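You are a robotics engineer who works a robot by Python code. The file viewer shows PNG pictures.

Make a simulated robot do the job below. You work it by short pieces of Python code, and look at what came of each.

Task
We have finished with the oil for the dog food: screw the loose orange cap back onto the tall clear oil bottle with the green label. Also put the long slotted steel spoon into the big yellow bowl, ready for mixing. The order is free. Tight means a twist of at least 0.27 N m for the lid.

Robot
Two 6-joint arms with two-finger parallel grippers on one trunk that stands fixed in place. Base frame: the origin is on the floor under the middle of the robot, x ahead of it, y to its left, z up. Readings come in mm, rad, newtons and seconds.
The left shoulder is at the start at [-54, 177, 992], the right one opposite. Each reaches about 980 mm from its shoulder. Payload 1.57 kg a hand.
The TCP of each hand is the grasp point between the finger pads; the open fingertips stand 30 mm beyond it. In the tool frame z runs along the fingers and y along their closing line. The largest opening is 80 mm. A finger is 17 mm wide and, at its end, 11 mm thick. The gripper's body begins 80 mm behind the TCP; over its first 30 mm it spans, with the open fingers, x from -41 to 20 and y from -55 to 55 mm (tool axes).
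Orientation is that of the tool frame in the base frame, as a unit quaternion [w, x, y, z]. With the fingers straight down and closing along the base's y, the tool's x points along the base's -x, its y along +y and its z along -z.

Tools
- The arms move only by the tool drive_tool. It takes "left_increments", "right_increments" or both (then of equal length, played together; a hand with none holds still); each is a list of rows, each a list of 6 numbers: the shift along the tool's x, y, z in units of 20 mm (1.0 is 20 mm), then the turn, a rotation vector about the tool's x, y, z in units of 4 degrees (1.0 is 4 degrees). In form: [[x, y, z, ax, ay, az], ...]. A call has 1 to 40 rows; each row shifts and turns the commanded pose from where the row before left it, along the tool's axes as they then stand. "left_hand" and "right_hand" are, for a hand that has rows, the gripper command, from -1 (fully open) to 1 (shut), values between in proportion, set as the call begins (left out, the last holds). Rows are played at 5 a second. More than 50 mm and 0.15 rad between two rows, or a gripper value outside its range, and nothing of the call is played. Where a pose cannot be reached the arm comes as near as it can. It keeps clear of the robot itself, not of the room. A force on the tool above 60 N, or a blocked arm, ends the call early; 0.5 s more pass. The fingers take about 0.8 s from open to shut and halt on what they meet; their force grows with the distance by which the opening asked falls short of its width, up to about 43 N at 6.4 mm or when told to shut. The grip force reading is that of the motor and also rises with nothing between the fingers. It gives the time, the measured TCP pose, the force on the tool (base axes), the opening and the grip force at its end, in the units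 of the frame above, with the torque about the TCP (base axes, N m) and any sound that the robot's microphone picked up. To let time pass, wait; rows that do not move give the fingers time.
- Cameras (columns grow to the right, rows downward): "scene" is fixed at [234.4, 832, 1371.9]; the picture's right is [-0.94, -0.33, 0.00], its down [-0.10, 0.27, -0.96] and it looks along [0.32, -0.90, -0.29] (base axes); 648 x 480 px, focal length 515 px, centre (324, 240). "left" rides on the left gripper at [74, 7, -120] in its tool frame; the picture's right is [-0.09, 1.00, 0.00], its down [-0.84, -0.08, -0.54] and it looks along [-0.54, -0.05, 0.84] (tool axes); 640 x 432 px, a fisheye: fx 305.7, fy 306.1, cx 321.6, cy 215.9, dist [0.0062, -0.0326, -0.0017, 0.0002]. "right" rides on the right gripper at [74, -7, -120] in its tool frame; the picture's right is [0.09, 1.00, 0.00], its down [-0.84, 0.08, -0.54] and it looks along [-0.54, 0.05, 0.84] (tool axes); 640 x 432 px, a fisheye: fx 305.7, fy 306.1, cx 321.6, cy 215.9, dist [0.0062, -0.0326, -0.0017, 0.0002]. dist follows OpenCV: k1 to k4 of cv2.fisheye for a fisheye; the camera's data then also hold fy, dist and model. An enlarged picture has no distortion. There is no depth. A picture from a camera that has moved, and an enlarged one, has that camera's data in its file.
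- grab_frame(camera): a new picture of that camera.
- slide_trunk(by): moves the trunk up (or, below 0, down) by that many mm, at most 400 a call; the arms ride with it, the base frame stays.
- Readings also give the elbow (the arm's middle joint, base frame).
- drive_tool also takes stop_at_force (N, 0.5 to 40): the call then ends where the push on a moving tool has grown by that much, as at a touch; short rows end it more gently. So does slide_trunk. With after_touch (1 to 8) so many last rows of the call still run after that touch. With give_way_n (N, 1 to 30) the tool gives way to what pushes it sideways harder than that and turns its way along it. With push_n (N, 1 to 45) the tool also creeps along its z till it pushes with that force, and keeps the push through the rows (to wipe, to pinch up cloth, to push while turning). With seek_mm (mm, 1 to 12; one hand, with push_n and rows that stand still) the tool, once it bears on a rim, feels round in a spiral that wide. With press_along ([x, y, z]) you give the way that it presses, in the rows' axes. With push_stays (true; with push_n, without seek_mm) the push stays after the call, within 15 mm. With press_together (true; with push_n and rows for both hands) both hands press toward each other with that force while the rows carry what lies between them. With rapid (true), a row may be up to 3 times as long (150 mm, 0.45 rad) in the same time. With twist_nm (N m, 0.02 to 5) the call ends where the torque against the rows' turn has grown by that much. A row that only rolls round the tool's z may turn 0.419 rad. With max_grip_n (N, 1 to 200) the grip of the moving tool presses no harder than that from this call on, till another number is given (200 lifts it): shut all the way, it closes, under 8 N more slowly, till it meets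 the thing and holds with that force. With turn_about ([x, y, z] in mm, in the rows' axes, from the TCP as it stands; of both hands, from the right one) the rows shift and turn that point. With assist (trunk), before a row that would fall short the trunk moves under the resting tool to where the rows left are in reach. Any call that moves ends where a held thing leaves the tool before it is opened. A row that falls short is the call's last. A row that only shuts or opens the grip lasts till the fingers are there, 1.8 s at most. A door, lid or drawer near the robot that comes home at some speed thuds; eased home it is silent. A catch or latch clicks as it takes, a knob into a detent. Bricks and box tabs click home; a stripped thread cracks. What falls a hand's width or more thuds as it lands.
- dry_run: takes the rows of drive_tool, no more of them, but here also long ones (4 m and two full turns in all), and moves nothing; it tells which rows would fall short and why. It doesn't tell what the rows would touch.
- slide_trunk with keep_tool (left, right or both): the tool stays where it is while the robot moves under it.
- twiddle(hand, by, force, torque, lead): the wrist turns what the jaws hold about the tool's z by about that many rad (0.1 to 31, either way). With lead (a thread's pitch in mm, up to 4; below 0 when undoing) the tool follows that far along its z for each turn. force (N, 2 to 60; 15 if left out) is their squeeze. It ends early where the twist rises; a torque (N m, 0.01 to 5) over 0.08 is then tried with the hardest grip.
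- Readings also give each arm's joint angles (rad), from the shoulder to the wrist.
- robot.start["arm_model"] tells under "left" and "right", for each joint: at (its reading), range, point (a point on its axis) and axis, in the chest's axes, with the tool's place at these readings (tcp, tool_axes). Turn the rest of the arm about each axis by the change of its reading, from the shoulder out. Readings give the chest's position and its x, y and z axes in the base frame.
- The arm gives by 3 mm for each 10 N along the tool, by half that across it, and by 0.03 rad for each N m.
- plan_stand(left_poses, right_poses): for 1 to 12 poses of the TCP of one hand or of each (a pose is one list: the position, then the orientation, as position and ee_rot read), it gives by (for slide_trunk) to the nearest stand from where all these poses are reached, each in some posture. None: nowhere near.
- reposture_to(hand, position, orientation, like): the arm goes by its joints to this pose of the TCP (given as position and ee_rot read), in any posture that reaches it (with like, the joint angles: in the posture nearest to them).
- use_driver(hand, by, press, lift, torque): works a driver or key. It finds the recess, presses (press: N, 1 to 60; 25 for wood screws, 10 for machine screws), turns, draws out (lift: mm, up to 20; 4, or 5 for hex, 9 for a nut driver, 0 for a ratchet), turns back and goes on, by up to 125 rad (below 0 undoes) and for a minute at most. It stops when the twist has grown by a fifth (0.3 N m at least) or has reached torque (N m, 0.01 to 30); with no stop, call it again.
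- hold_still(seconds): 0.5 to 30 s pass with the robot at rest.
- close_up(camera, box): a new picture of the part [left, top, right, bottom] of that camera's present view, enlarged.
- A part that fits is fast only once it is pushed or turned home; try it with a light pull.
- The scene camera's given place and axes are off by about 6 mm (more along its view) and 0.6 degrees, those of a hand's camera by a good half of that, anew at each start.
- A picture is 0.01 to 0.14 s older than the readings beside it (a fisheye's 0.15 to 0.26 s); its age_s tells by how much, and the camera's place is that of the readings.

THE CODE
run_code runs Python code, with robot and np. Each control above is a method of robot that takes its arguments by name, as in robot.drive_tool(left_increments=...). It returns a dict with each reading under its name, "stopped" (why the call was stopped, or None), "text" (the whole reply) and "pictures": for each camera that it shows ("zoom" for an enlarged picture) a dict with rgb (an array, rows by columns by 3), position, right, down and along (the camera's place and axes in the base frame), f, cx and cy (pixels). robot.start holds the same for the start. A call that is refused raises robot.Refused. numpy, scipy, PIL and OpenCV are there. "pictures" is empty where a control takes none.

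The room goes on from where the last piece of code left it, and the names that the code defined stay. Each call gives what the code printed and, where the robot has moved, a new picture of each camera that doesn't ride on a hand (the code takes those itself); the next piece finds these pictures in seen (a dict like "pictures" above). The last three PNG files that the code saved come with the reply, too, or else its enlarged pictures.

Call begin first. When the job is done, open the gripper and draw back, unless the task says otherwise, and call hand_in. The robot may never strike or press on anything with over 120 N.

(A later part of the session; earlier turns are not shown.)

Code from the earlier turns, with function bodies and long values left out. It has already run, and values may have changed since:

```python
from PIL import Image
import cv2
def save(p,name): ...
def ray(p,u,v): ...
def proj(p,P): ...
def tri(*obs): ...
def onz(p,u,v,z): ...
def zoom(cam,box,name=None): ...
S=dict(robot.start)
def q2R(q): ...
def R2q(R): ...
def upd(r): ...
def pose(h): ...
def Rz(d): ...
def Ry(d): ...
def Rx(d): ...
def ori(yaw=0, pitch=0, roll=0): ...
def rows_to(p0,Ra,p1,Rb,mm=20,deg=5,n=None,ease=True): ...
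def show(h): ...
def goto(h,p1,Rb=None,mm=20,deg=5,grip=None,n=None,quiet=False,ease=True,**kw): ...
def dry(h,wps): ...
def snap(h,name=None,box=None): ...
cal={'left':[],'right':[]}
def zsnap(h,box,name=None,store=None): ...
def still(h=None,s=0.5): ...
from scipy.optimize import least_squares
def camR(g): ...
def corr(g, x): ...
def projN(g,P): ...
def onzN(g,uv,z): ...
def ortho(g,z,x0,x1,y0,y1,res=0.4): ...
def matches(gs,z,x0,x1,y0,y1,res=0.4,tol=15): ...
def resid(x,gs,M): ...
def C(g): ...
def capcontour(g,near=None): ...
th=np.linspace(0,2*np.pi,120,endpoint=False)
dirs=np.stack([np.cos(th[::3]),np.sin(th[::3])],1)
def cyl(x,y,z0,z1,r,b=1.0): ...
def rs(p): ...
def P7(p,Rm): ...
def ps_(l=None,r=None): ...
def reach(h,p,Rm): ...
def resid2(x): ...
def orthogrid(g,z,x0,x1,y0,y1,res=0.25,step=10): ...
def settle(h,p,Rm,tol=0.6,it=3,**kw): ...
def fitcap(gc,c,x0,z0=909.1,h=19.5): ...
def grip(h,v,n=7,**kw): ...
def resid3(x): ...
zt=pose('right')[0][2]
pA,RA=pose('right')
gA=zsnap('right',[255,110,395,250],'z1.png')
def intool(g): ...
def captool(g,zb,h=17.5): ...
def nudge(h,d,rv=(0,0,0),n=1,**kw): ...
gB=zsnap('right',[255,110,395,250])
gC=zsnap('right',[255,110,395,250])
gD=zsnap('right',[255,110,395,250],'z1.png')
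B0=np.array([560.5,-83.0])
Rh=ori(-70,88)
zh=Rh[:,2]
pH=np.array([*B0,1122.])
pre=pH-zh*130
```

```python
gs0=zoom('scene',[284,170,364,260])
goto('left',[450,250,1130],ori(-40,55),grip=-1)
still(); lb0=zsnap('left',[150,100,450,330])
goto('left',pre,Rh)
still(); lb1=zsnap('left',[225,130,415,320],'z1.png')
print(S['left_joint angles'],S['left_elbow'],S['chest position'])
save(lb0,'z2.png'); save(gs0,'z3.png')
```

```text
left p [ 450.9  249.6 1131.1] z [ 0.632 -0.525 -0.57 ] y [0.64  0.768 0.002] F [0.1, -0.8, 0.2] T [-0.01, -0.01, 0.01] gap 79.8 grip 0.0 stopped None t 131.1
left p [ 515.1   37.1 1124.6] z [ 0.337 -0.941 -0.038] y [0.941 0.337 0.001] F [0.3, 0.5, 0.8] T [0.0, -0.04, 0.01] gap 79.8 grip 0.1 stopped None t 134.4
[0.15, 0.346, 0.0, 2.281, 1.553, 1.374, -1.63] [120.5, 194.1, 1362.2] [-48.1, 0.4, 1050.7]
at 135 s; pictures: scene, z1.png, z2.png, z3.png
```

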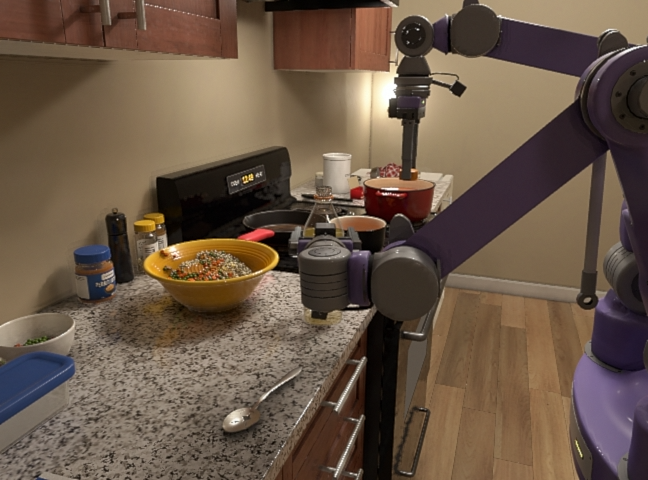

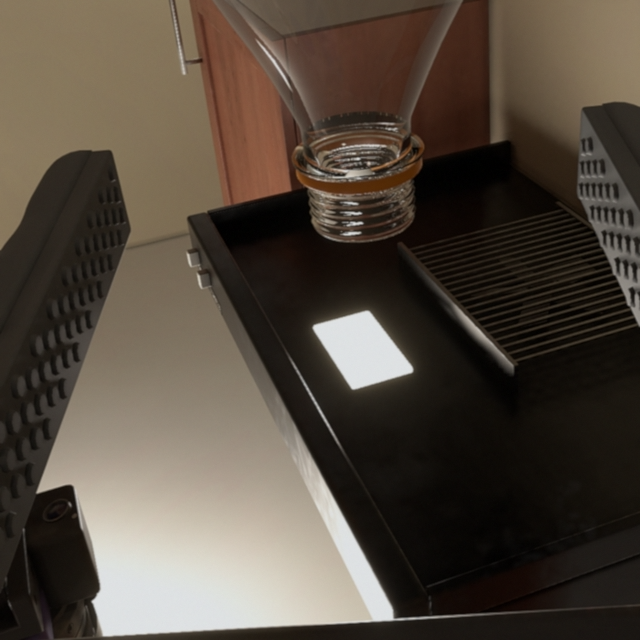

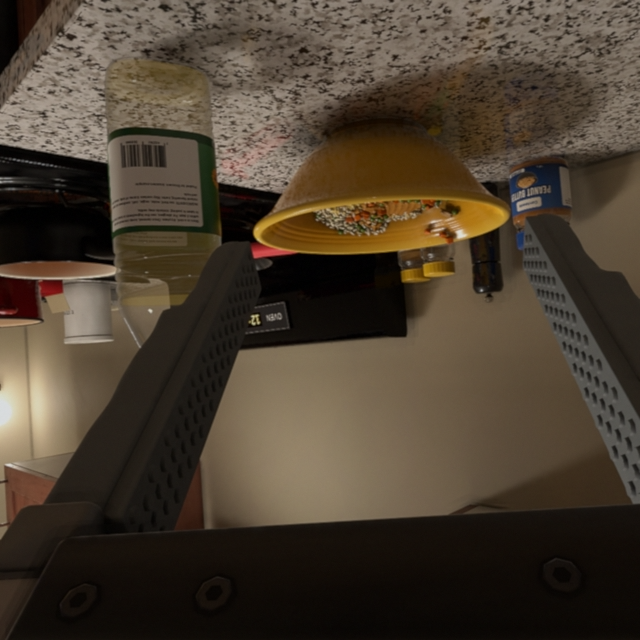

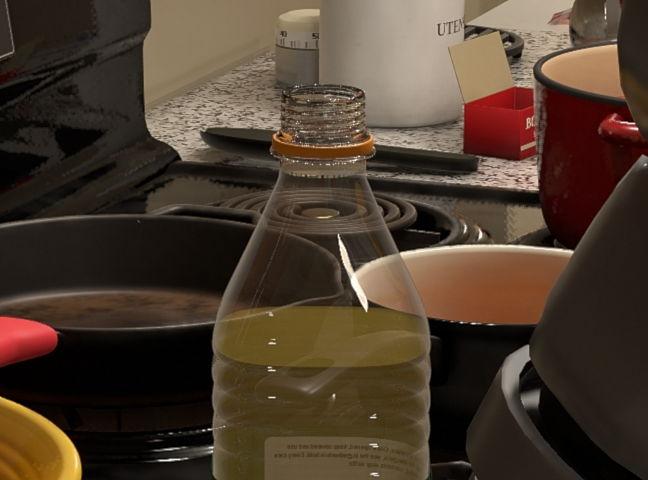

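```python
def overlay(g,pts,col=(0,255,0),img=None,r=1):
    im=g['rgb'].copy() if img is None else img
    for u,v in projN(g,np.asarray(pts)):
        if np.isfinite(u) and 0<=u<im.shape[1] and 0<=v<im.shape[0]: cv2.circle(im,(int(round(u)),int(round(v))),r,col,-1)
    return im
def ring(x,y,z,r,n=40):
    t=np.linspace(0,2*np.pi,n,endpoint=False); return np.c_[x+r*np.cos(t),y+r*np.sin(t),np.full(n,z)]
print(tri((C(lb1),358,165),(C(cal['right'][0]),316,535),(gs0,323.5,145)))
print(tri((C(lb1),358,165),(C(cal['right'][0]),316,535)))
o,d=ray(C(lb1),358,165); 
for t in (250,260,270,280): print(o+d*t)
goto('left',pH-zh*75+[0,0,6],Rh,mm=10)
still(); lb2=zsnap('left',[205,100,445,340],'z1.png'); lb2b=zsnap('left',[275,190,385,300],'z2.png')
```

```text
(array([ 556.1,  -82.1, 1164.6]), [0.7, 2.1, 2.7])
(array([ 557.5,  -82.1, 1165.2]), [0.7, 0.7])
[ 549.71741386  -61.27627121 1155.30997159]
[ 552.70046786  -69.9874336  1159.21087389]
[ 555.68352186  -78.69859598 1163.11177619]
[ 558.66657586  -87.40975837 1167.01267849]
left p [ 536.6  -11.1 1131. ] z [ 0.34  -0.94  -0.032] y [ 0.94   0.34  -0.002] F [-0.4, 0.3, 0.6] T [0.01, -0.01, 0.0] gap 79.8 grip 0.0 stopped None t 136.4
at 137 s; pictures: scene, z1.png, z2.png
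```

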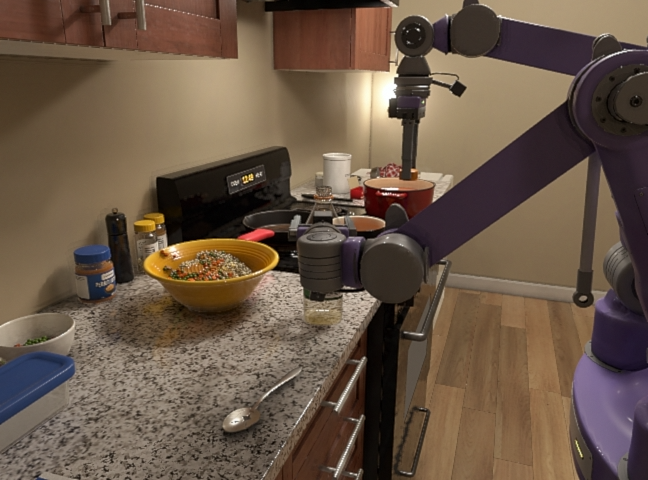

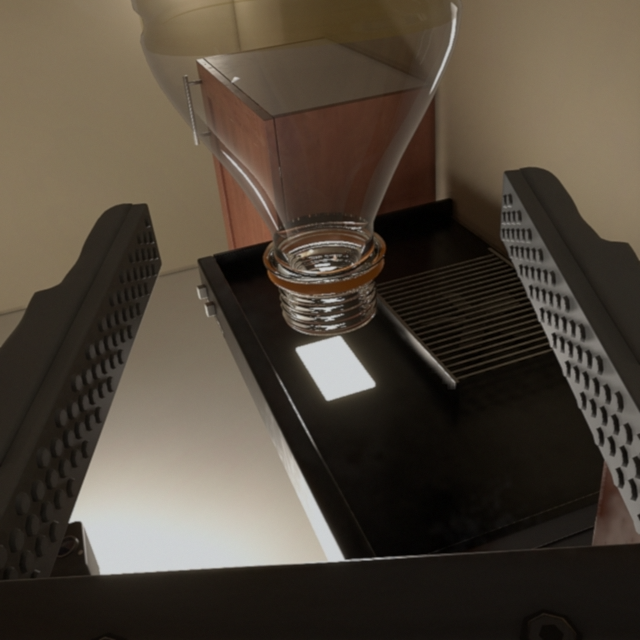

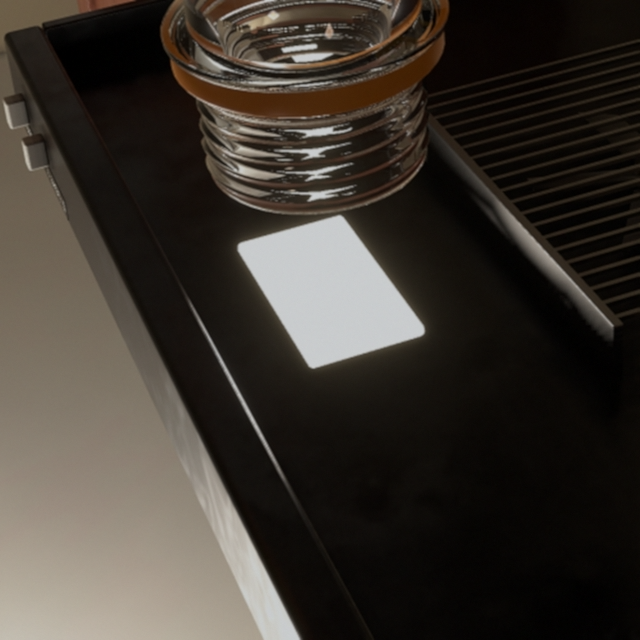

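```python
t=intool(lb2)
for uv in [(147,205),(504,172),(161,268),(501,236)]:
    print(uv,onz(t,*uv,30))
P,e=tri((C(lb1),358,165),(C(lb2),324.5,261),(C(cal['right'][0]),316,535)); print(P,e)
P2,e=tri((C(lb1),358,165),(C(lb2),324.5,261)); print(P2,e)
p,Rm=pose('left'); print('ring in tool',Rm.T@(P-p))
o,d=ray(t,324.5,261); print('ray at z',o+d*((Rm.T@(P-p))[2]-o[2])/d[2])
im=overlay(C(lb2),ring(*P,18.7)); im=overlay(C(lb2),ring(P[0],P[1],1185,15),img=im,col=(255,0,0))
Image.fromarray(im).save('m.png')
```

```text
(147, 205) [  7.9 -42.3  30. ]
(504, 172) [ 7.9 38.3 30. ]
(161, 268) [ -8.6 -42.6  30. ]
(501, 236) [-7.9 38.2 30. ]
[ 557.4  -82.5 1164.4] [0.6, 1.5, 1.4]
[ 563.5 -102.7 1173.7] [0.4, 0.4]
ring in tool [-35.65172073  -4.38966041  73.20092684]
ray at z [-34.12319122  -5.05410574  73.20092684]
at 137 s; pictures: m.png
```

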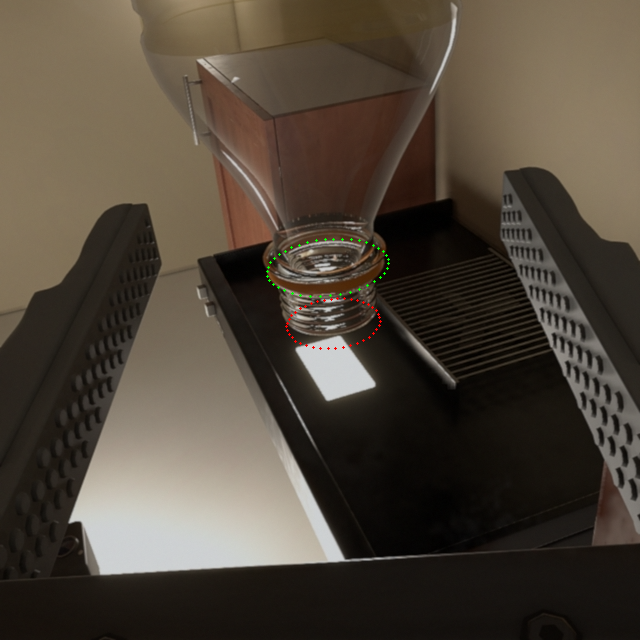

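```python
p,Rm=pose('left')
BL=p+Rm@np.array([-34.1,-2.8,73.2]); print(BL)
pH=np.array([BL[0],BL[1],1124.])
goto('left',pH-zh*36,Rh,mm=5,stop_at_force=3)
still(); lb3=zsnap('left',[205,100,445,340],'z1.png')
zs=zoom('scene',[284,170,364,260],'z2.png')
```

```text
[ 558.87698173  -81.91319848 1162.84788942]
left p [ 545.   -48.6 1125.1] z [ 0.344 -0.939 -0.029] y [0.939 0.344 0.   ] F [-0.1, 0.0, 0.5] T [0.01, 0.0, 0.0] gap 79.8 grip 0.0 stopped None t 139.0
at 140 s; pictures: scene, z1.png, z2.png
```

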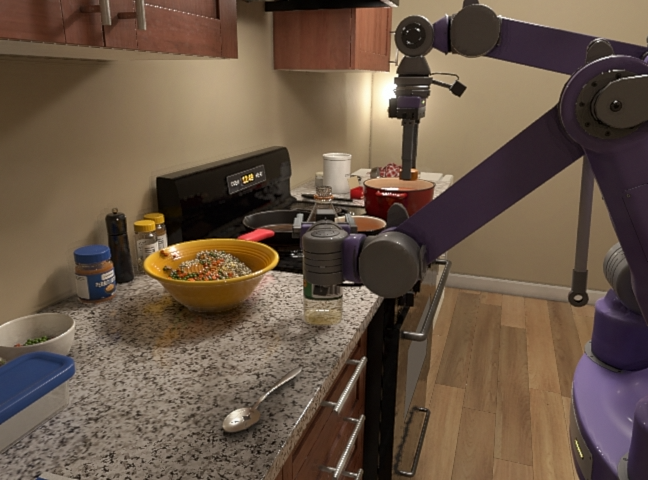

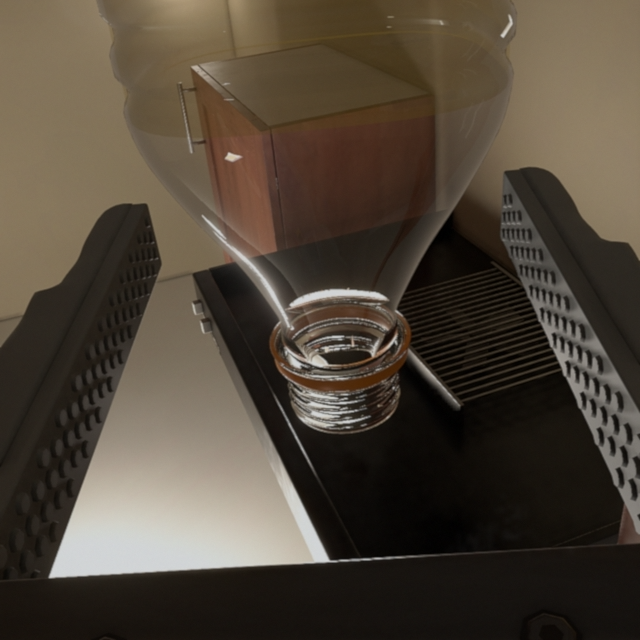

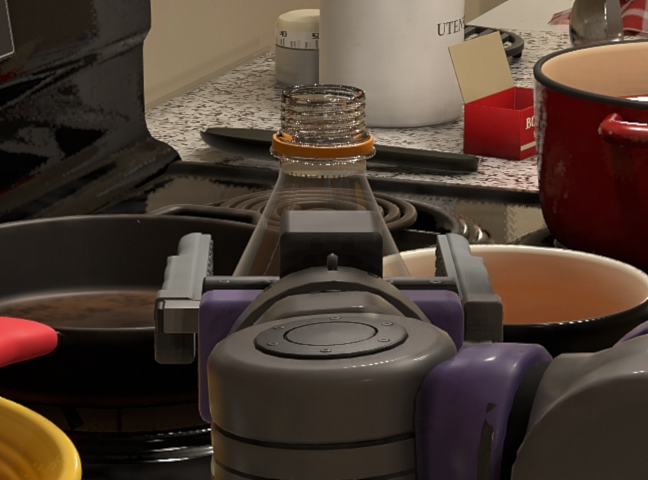

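```python
t=intool(lb3); o,d=ray(t,340.5,349); print(o+d*(36-o[2])/d[2])
goto('left',pH+zh*2,Rh,mm=4,stop_at_force=3)
still(); lb4=zsnap('left',[205,100,445,340],'z1.png')
zs=zoom('scene',[284,170,364,260],'z2.png')
```

```text
[-43.49218434  -1.36443859  36.        ]
left p [ 560.4  -83.6 1123.8] z [ 0.341 -0.94  -0.035] y [ 0.94   0.341 -0.   ] F [0.2, -0.2, -0.7] T [-0.01, 0.02, 0.02] gap 79.8 grip 0.1 stopped None t 142.0
at 143 s; pictures: scene, z1.png, z2.png
```

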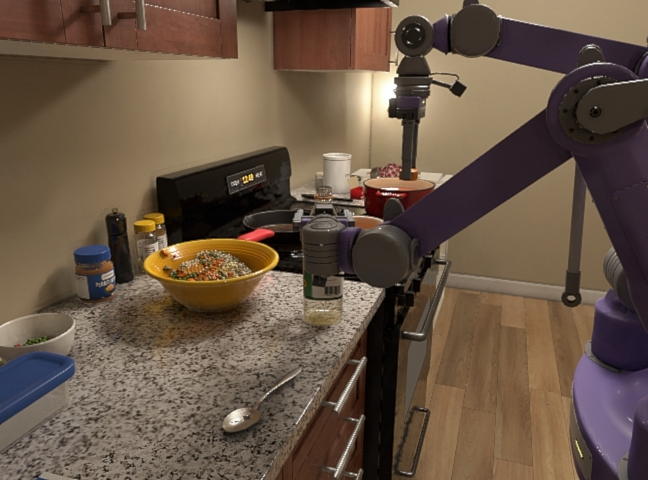

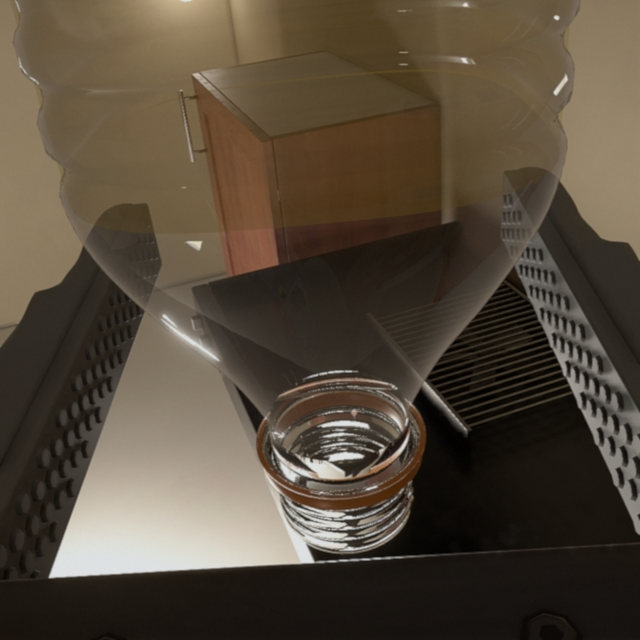

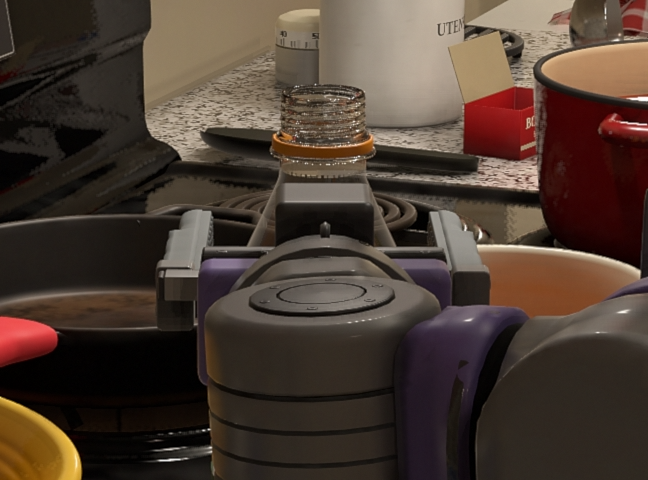

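```python
t=intool(lb4); o,d=ray(t,341.5,444); print(o+d*(0-o[2])/d[2])
grip('left',1,n=8,max_grip_n=5)
still(s=1); show('left')
if S['left_finger_gap']>50:
    grip('left',1,n=6,max_grip_n=20)
    still(s=1); show('left')
lb5=zsnap('left',[205,100,445,340],'z1.png')
zs=zoom('scene',[284,170,364,260],'z2.png')
```

```text
[-4.38599907e+01 -3.20013726e+00  1.42108547e-14]
left p [ 560.2  -83.9 1123.9] z [ 0.342 -0.939 -0.034] y [ 0.94   0.342 -0.001] F [-0.3, -0.7, -0.2] T [0.02, -0.02, -0.05] gap 60.1 grip 4.7 stopped None t 145.7
left p [ 560.2  -83.9 1123.9] z [ 0.342 -0.939 -0.034] y [ 0.94   0.342 -0.001] F [-0.2, -0.6, 0.8] T [0.0, -0.06, 0.01] gap 60.1 grip 5.2 stopped None t 146.7
left p [ 560.4  -83.8 1124. ] z [ 0.341 -0.94  -0.035] y [ 0.94   0.341 -0.   ] F [-1.6, 1.1, -0.3] T [0.04, -0.04, -0.04] gap 58.7 grip 19.0 stopped None t 148.0
left p [ 560.4  -83.8 1124. ] z [ 0.341 -0.94  -0.035] y [ 0.94   0.341 -0.   ] F [-1.0, -0.2, -0.3] T [0.0, -0.06, 0.01] gap 58.7 grip 19.7 stopped None t 149.0
at 149 s; pictures: scene, z1.png, z2.png
```

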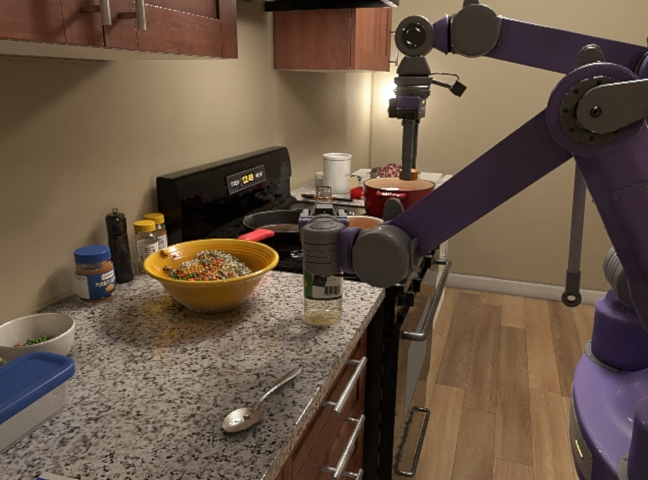

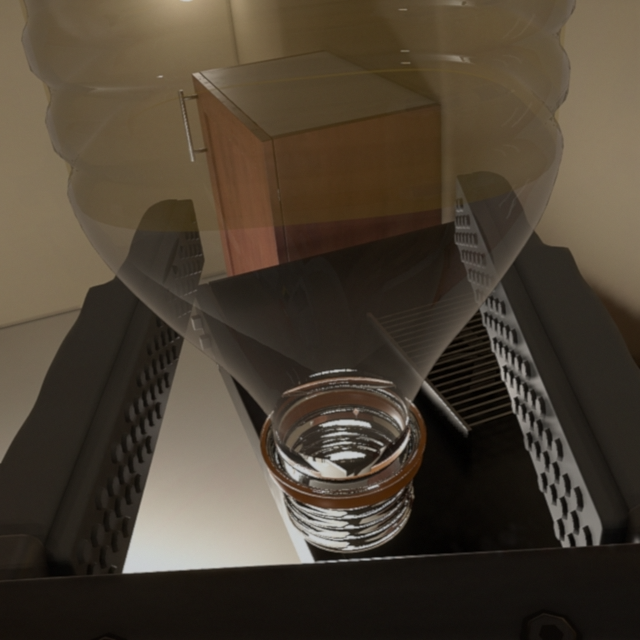

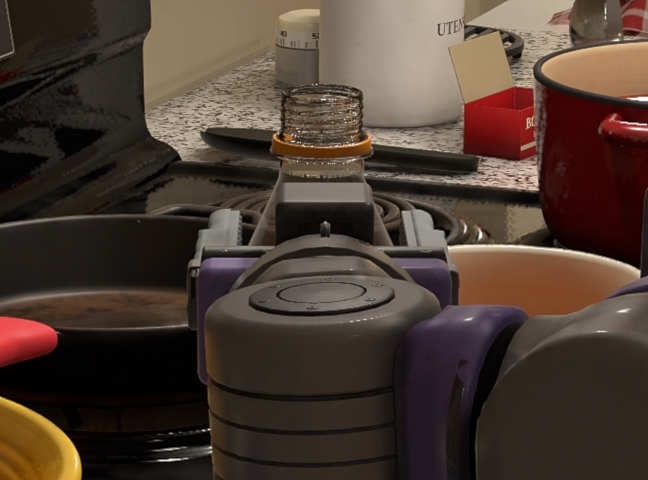

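```python
mv=[]
for p,y in [([470,-88,1238],0),([510,-162,1238],58),([480,-40,1238],-30)]:
    r=goto('right',p,ori(y),mm=15)
    still(); g=zsnap('right',[265,200,385,320]); mv.append(g)
show('left'); print(S['chest position'])
Image.fromarray(np.hstack([overlay(C(g),ring(558,-82,1184,15,16)) for g in mv])).save('m.png')
```

```text
right p [ 469.2  -87.5 1237.5] z [ 0.006 -0.002 -1.   ] y [-0.004  1.    -0.002] F [0.4, 0.2, 0.2] T [0.02, -0.02, 0.01] gap 35.7 grip 23.9 stopped None t 150.7
right p [ 510.7 -161.8 1238.8] z [-0.002  0.003 -1.   ] y [-0.849  0.528  0.003] F [0.0, -0.5, -0.3] T [0.0, -0.01, -0.01] gap 35.7 grip 23.2 stopped None t 153.9
right p [ 479.3  -40.6 1235.5] z [-0.002 -0.001 -1.   ] y [ 0.499  0.867 -0.002] F [1.2, -0.1, 0.2] T [0.02, 0.01, 0.03] gap 35.7 grip 23.9 stopped None t 158.4
left p [ 560.3  -83.9 1124.1] z [ 0.342 -0.939 -0.034] y [ 0.94   0.342 -0.001] F [-1.0, -0.1, -0.4] T [0.01, -0.03, -0.05] gap 58.9 grip 18.6 stopped None t 158.9
[-48.3, 0.4, 1050.6]
at 159 s; pictures: scene, m.png
```

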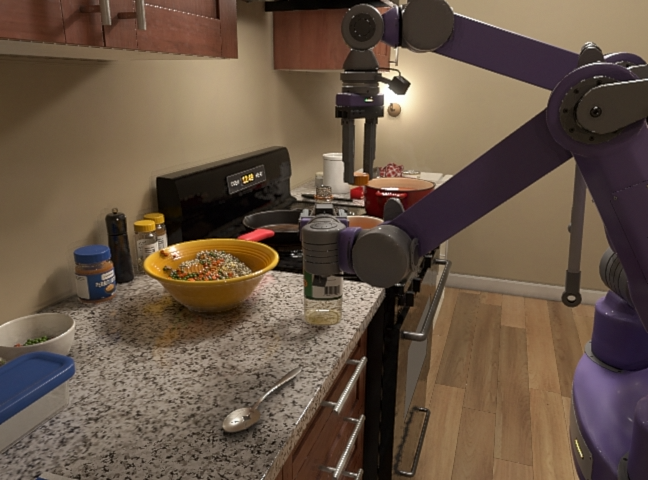

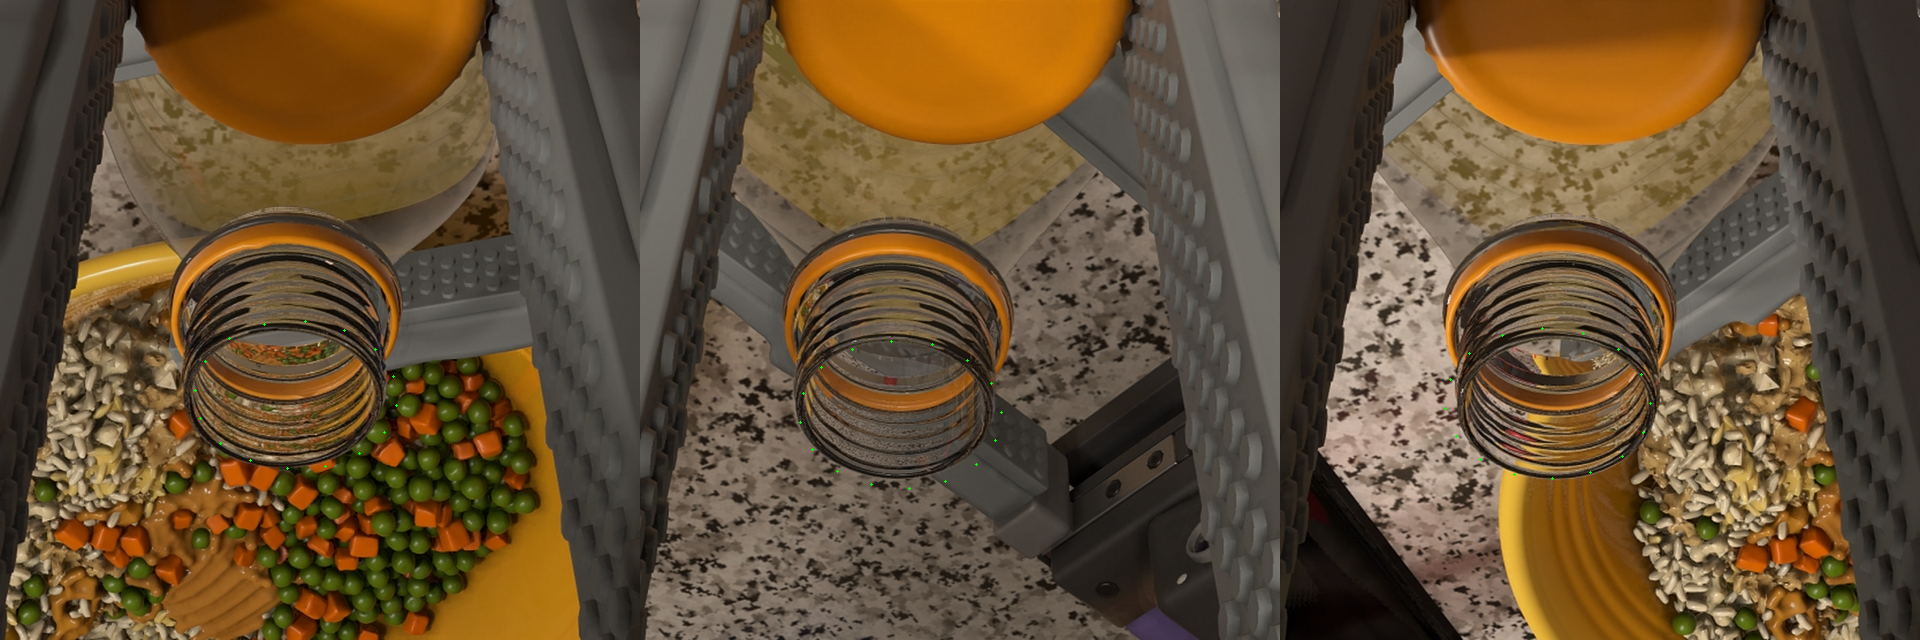

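```python
uv=[(285,395.5),(254.5,407),(277.5,406.5)]
PM,e=tri(*[(C(g),u,v) for g,(u,v) in zip(mv,uv)]); print(PM,e)
for g,(u,v) in zip(mv,uv): print(onz(C(g),u,v,1184), onz(C(g),u,v,1184)-g['tR']@np.array([0.4,1.6,0]))
Rc=ori(10)
tgt=PM-Rc@np.array([0.4,1.6,0]); print(tgt)
goto('right',[520,-85,1230],Rc,mm=12)
r=dry('right',[([tgt[0],tgt[1],1226],Rc)])
if 'every row' in r['text']:
    goto('right',[tgt[0],tgt[1],1226],Rc,mm=5,stop_at_force=3)
still()
a=zsnap('right',[255,110,395,250],'z1.png'); b_=zsnap('left',[275,235,385,345],'z2.png'); zs=zoom('scene',[294,160,354,220],'z3.png')
print(S['right_joint angles'])
```

```text
[ 559.7  -82.4 1181.9] [1.1, 0.8, 1.1]
[ 557.8  -83.6 1184. ] [ 558.20637991  -85.19838162 1184.00561752]
[ 557.9  -84.1 1184. ] [ 559.47019906  -84.60443206 1183.99518437]
[ 558.8  -80.7 1184. ] [ 558.34898502  -82.28637141 1184.00335133]
[ 560.37176019  -83.90623313 1181.9       ]
right p [ 521.2  -83.4 1230.4] z [ 0.    -0.002 -1.   ] y [-0.169  0.986 -0.002] F [0.4, -0.4, -0.1] T [0.01, 0.02, -0.03] gap 35.7 grip 24.0 stopped None t 160.9
every row is in reach
right p [ 560.6  -84.5 1227.9] z [ 0.004  0.    -1.   ] y [-0.175  0.985 -0.   ] F [-1.2, -0.9, -0.3] T [0.01, 0.03, -0.02] gap 35.7 grip 24.0 stopped None t 163.2
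[-0.168, 0.531, 0.0, 1.108, -0.012, 1.501, -0.007]
at 164 s; pictures: scene, z1.png, z2.png, z3.png
```

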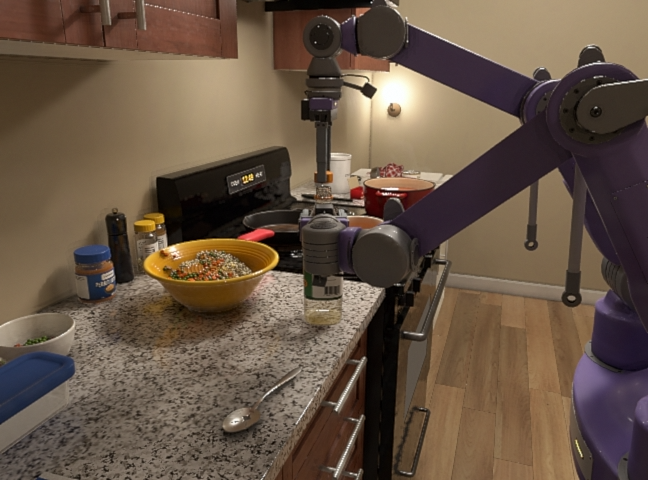

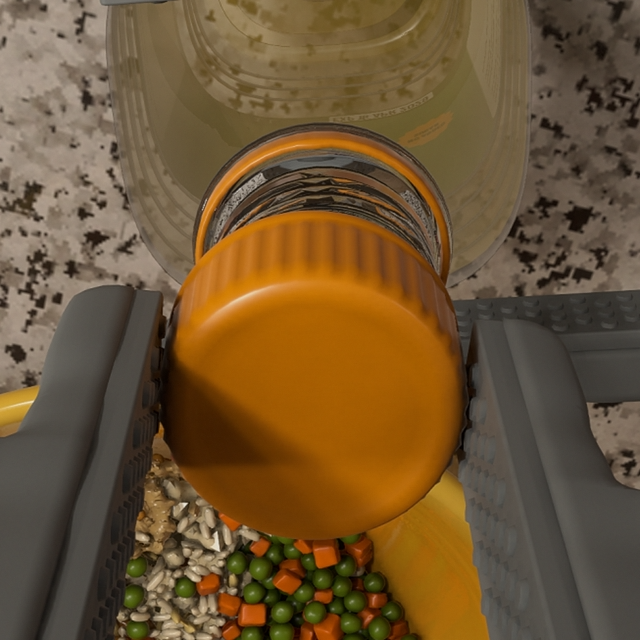

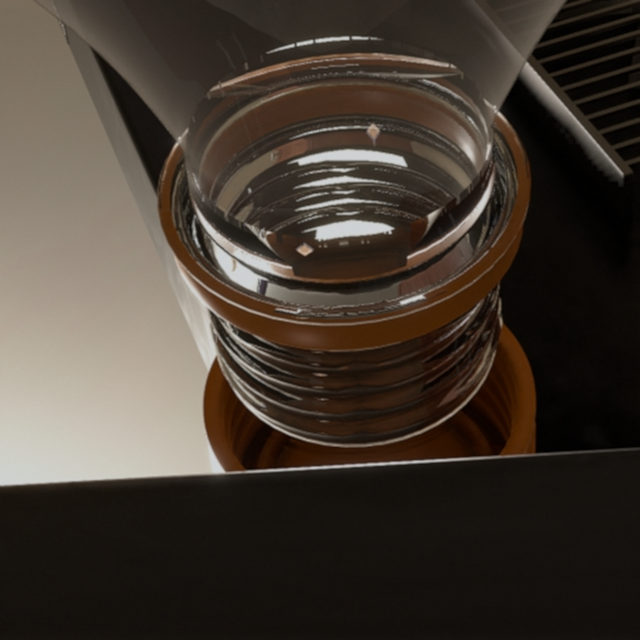

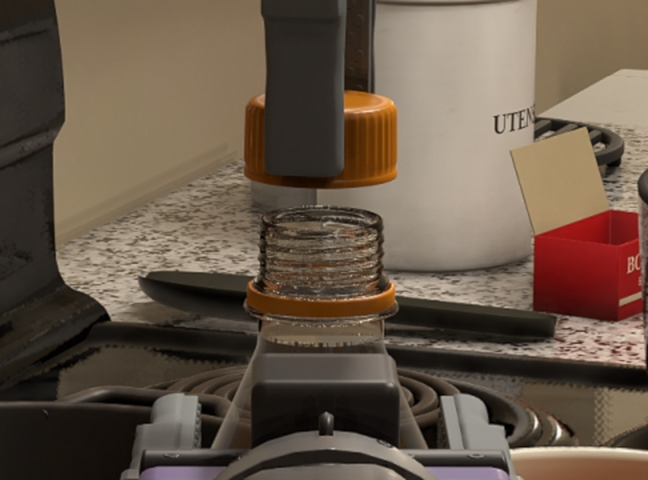

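```python
t=intool(a)
im=overlay(t,ring(0.4,1.6,61,18.2,60)); im=overlay(t,ring(0.4,1.6,33,18.0,60),img=im,col=(0,0,255)); im=overlay(t,ring(0.4,1.6,16.5,18.0,60),img=im,col=(255,0,0))
Image.fromarray(cv2.resize(im[80:560,80:560],(960,960),interpolation=cv2.INTER_CUBIC)).save('m.png')
```

```text
at 164 s; pictures: m.png
```

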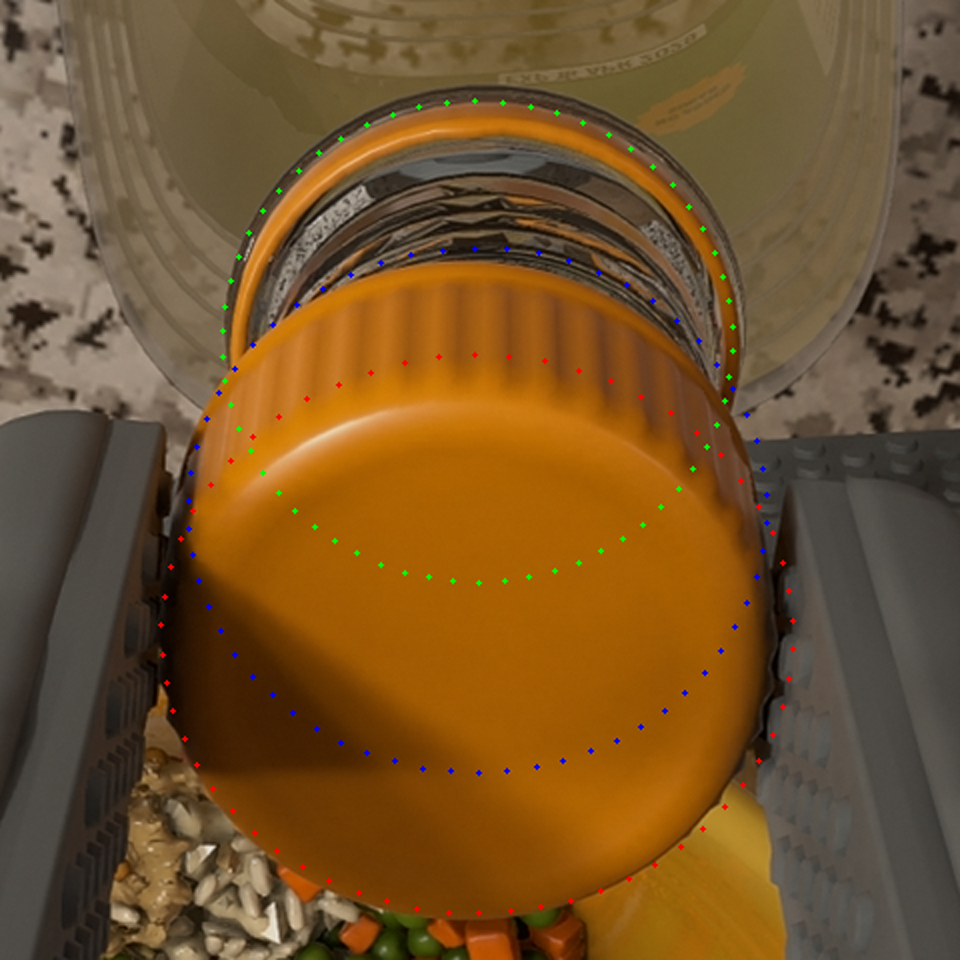

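```python
nudge('right',[0,0.5,-5],n=3)
rows=[[0,0,0.04,0,0,0]]*28
r=upd(robot.drive_tool(right_increments=rows,stop_at_force=3)); show('right'); show('left')
still(s=0.6); show('right')
a=zsnap('right',[255,110,395,250],'z1.png'); b_=zsnap('left',[275,235,385,345],'z2.png'); zs=zoom('scene',[294,160,354,220],'z3.png')
```

```text
right p [ 559.4  -83.9 1222.9] z [ 0.002 -0.002 -1.   ] y [-0.173  0.985 -0.002] F [-0.1, 0.1, 0.1] T [0.0, 0.0, -0.02] gap 35.7 grip 23.9 stopped None t 164.8
right p [ 560.2  -84.8 1218.3] z [ 0.002 -0.002 -1.   ] y [-0.173  0.985 -0.002] F [0.8, -0.7, 0.1] T [-0.01, -0.02, -0.02] gap 35.7 grip 23.9 stopped stopped in row 9 (right hand): the force on the tool changed by as much as was asked; the commanded pose now lies on the row's line, as far along as the tool got t 167.0
left p [ 560.3  -83.9 1124.1] z [ 0.342 -0.939 -0.036] y [ 0.94   0.342 -0.003] F [-1.4, 0.0, 0.3] T [0.0, 0.0, -0.01] gap 58.9 grip 18.6 stopped stopped in row 9 (right hand): the force on the tool changed by as much as was asked; the commanded pose now lies on the row's line, as far along as the tool got t 167.0
right p [ 560.2  -84.7 1218.3] z [ 0.002  0.    -1.   ] y [-0.173  0.985 -0.   ] F [-0.2, 0.8, -0.1] T [0.01, 0.0, -0.03] gap 35.7 grip 23.9 stopped None t 167.6
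at 168 s; pictures: scene, z1.png, z2.png, z3.png
```

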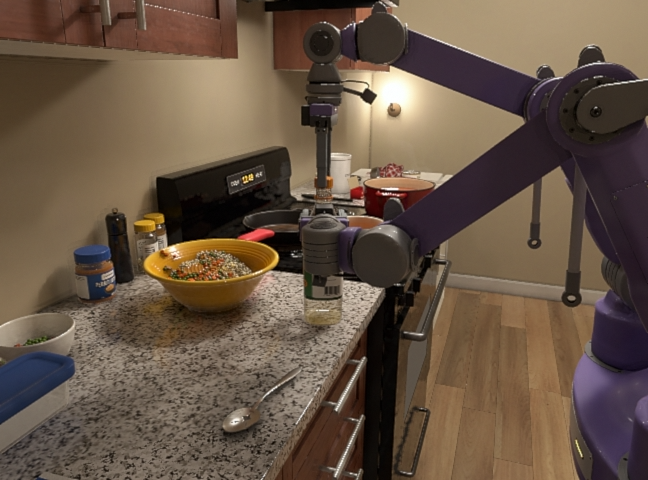

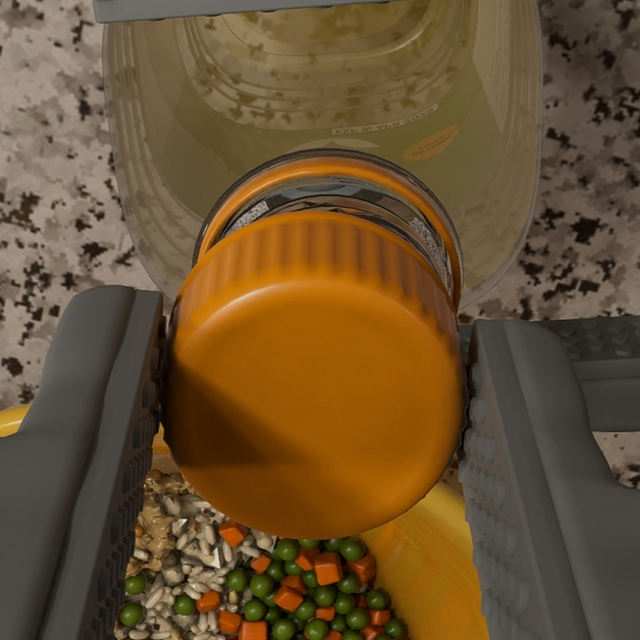

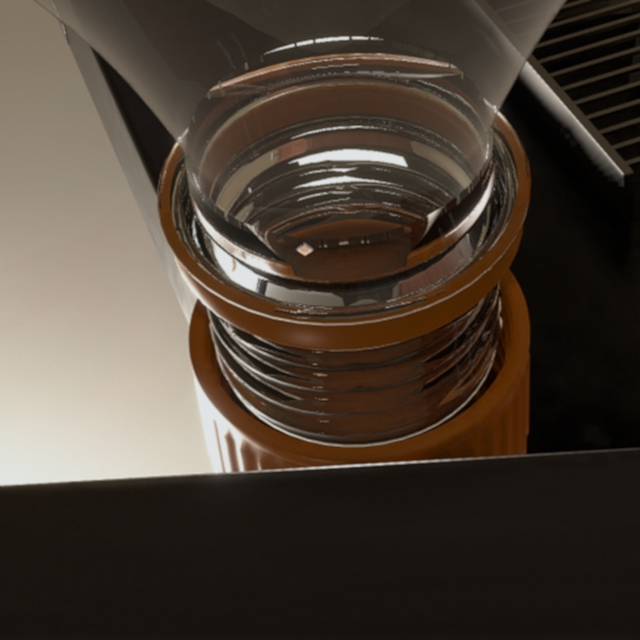

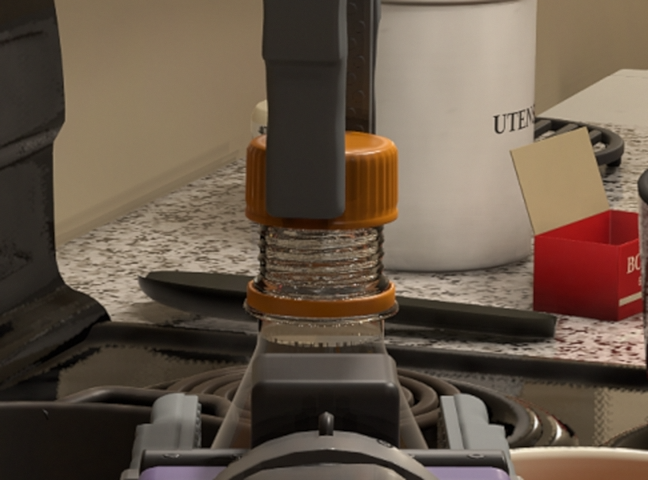

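```python
nudge('right',[-0.2,1.3,0.8],n=2)
still(s=0.5)
a=zsnap('right',[255,110,395,250],'z0.png')
rows=[[0,0,0.03,0,0,0]]*25
r=upd(robot.drive_tool(right_increments=rows,stop_at_force=4)); show('right')
still(s=0.6); show('right')
a2=zsnap('right',[255,110,395,250]); b_=zsnap('left',[275,235,385,345],'z2.png'); zs=zoom('scene',[294,160,354,220],'z3.png')
Image.fromarray(np.hstack([a['rgb'],a2['rgb']])).save('z1.png')
```

```text
right p [ 559.9  -84.4 1217.6] z [ 0.004  0.    -1.   ] y [-0.173  0.985 -0.   ] F [-0.2, -0.4, 0.5] T [-0.01, 0.03, 0.0] gap 35.7 grip 23.4 stopped None t 168.2
right p [ 558.3  -81.9 1206.4] z [ 0.002 -0.002 -1.   ] y [-0.173  0.985 -0.002] F [0.4, 0.4, -0.1] T [-0.04, -0.01, -0.01] gap 35.7 grip 23.9 stopped stopped in row 21 (right hand): the force on the tool changed by as much as was asked; the commanded pose now lies on the row's line, as far along as the tool got t 173.4
right p [ 558.3  -81.9 1206.4] z [ 0.002 -0.002 -1.   ] y [-0.173  0.985 -0.002] F [0.5, 1.4, -1.6] T [-0.05, 0.03, 0.01] gap 35.7 grip 24.0 stopped None t 174.0
at 174 s; pictures: scene, z2.png, z3.png, z1.png
```

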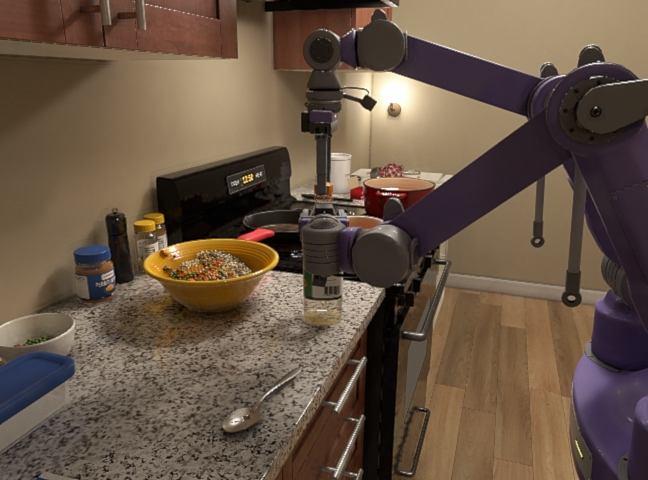

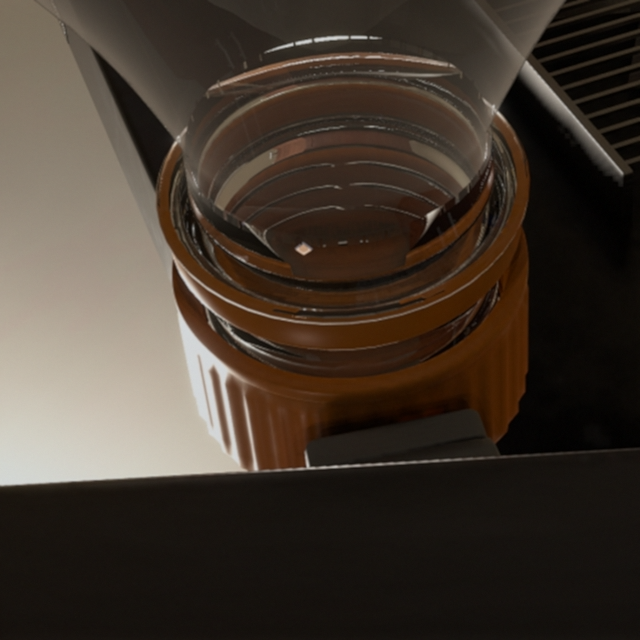

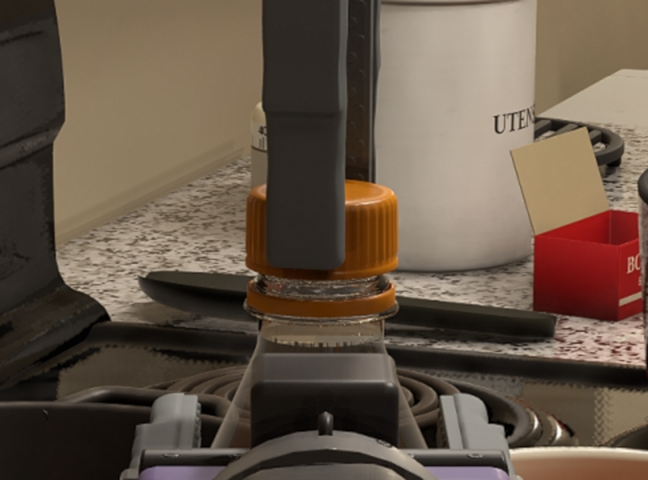

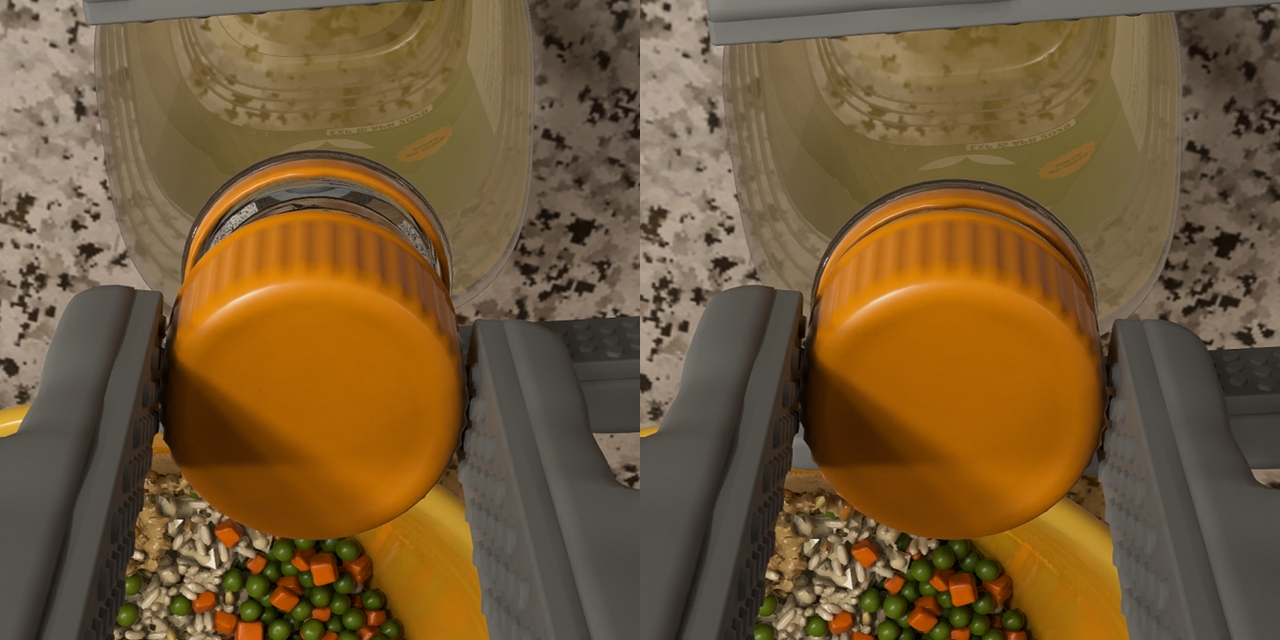

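```python
def turn(deg,step,**kw):
    n=int(round(abs(deg)/step)); rows=[[0,0,0,0,0,np.sign(deg)*step/4]]*n
    r=upd(robot.drive_tool(right_increments=rows,**kw)); show('right'); 
    print('   j7',S['right_joint angles'][-1],'| left F',S['left_contact_force'],'T',S['left_ft_torque'],'gap',S['left_finger_gap'], [l for l in r['text'].split('\n') if 'sound' in l or 'heard' in l or 'push' in l])
    return r
r=turn(-96,8,push_n=4,right_hand=1,max_grip_n=35)
print(r['text'])
zs=zoom('scene',[294,160,354,220],'z1.png')
r=turn(96,4,push_n=5,twist_nm=0.15)
zs=zoom('scene',[294,160,354,220],'z2.png')
```

```text
right p [ 560.   -84.2 1205. ] z [ 0.002  0.003 -1.   ] y [-0.969 -0.248 -0.003] F [4.3, -1.0, 3.9] T [-0.05, -0.09, -0.92] gap 35.7 grip 34.5 stopped None t 176.8
   j7 -1.655 | left F [-0.2, 1.5, 13.3] T [-0.03, -0.03, 0.89] gap 57.6 []
time_s: 176.8
left_position: [559.0, -84.0, 1128.2]
left_ee_rot: [0.575, 0.403, 0.594, -0.392]
left_contact_force: [-0.2, 1.5, 13.3]
left_ft_torque: [-0.03, -0.03, 0.89]
left_finger_gap: 57.6
left_grip_force: 21.5
left_joint angles: [-0.112, 0.428, 0.0, 2.225, 1.564, 1.08, -1.628]
left_elbow: [143.5, 159.9, 1351.3]
right_position: [560.0, -84.2, 1205.0]
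right_ee_rot: [-0.002, 0.79, -0.613, 0.0]
right_contact_force: [4.3, -1.0, 3.9]
right_ft_torque: [-0.05, -0.09, -0.92]
right_finger_gap: 35.7
right_grip_force: 34.5
right_joint angles: [-0.166, 0.49, 0.0, 1.21, -0.01, 1.501, -1.655]
right_elbow: [162.7, -150.0, 1340.4]
right joints allow a turn about the tool's z of: [4.538, -1.222]
trunk travel left (down, up): [-328.0, 0.0]
chest position: [-48.3, -0.0, 1049.8]
chest axes: [[0.9978, 0.0, -0.0668], [0.0, 1.0, -0.0002], [0.0668, 0.0002, 0.9978]]
right p [ 556.5  -83.6 1203.2] z [-0.002  0.004 -1.   ] y [-0.179  0.984  0.004] F [-6.3, 0.8, 7.7] T [0.01, 0.06, -0.02] gap 35.5 grip 33.7 stopped None t 182.2
   j7 -0.014 | left F [4.0, 0.0, 10.8] T [0.13, 0.16, -0.03] gap 57.6 []
at 182 s; pictures: scene, z1.png, z2.png
```

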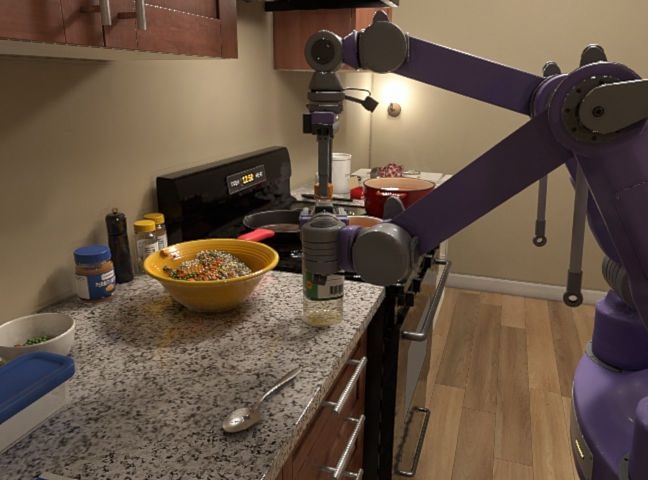

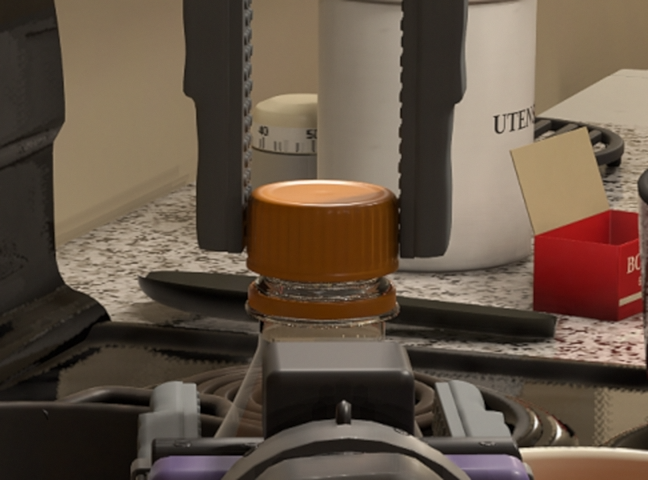

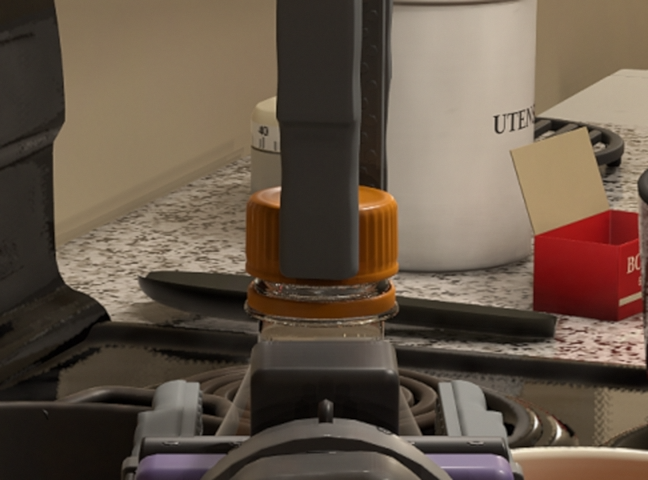

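```python
grip('right',-0.2,n=5)
still(s=1); show('right'); show('left')
a=zsnap('right',[235,70,415,250],'z1.png'); b_=zsnap('left',[165,20,485,340],'z2.png'); zs=zoom('scene',[264,170,384,340],'z3.png')
```

```text
right p [ 557.1  -83.7 1202.9] z [-0.     0.004 -1.   ] y [-0.173  0.985  0.004] F [-0.2, -0.3, -0.5] T [0.0, -0.01, 0.0] gap 47.9 grip 0.0 stopped None t 185.1
right p [ 557.2  -83.7 1202.7] z [ 0.002  0.004 -1.   ] y [-0.171  0.985  0.004] F [0.4, -0.7, -0.1] T [0.01, 0.0, -0.01] gap 47.9 grip 0.2 stopped None t 186.1
left p [ 559.3  -83.9 1127.3] z [ 0.342 -0.939 -0.032] y [ 0.94   0.342 -0.003] F [0.2, 1.7, 11.7] T [0.02, 0.04, 0.03] gap 57.6 grip 21.1 stopped None t 186.1
at 186 s; pictures: scene, z1.png, z2.png, z3.png
```

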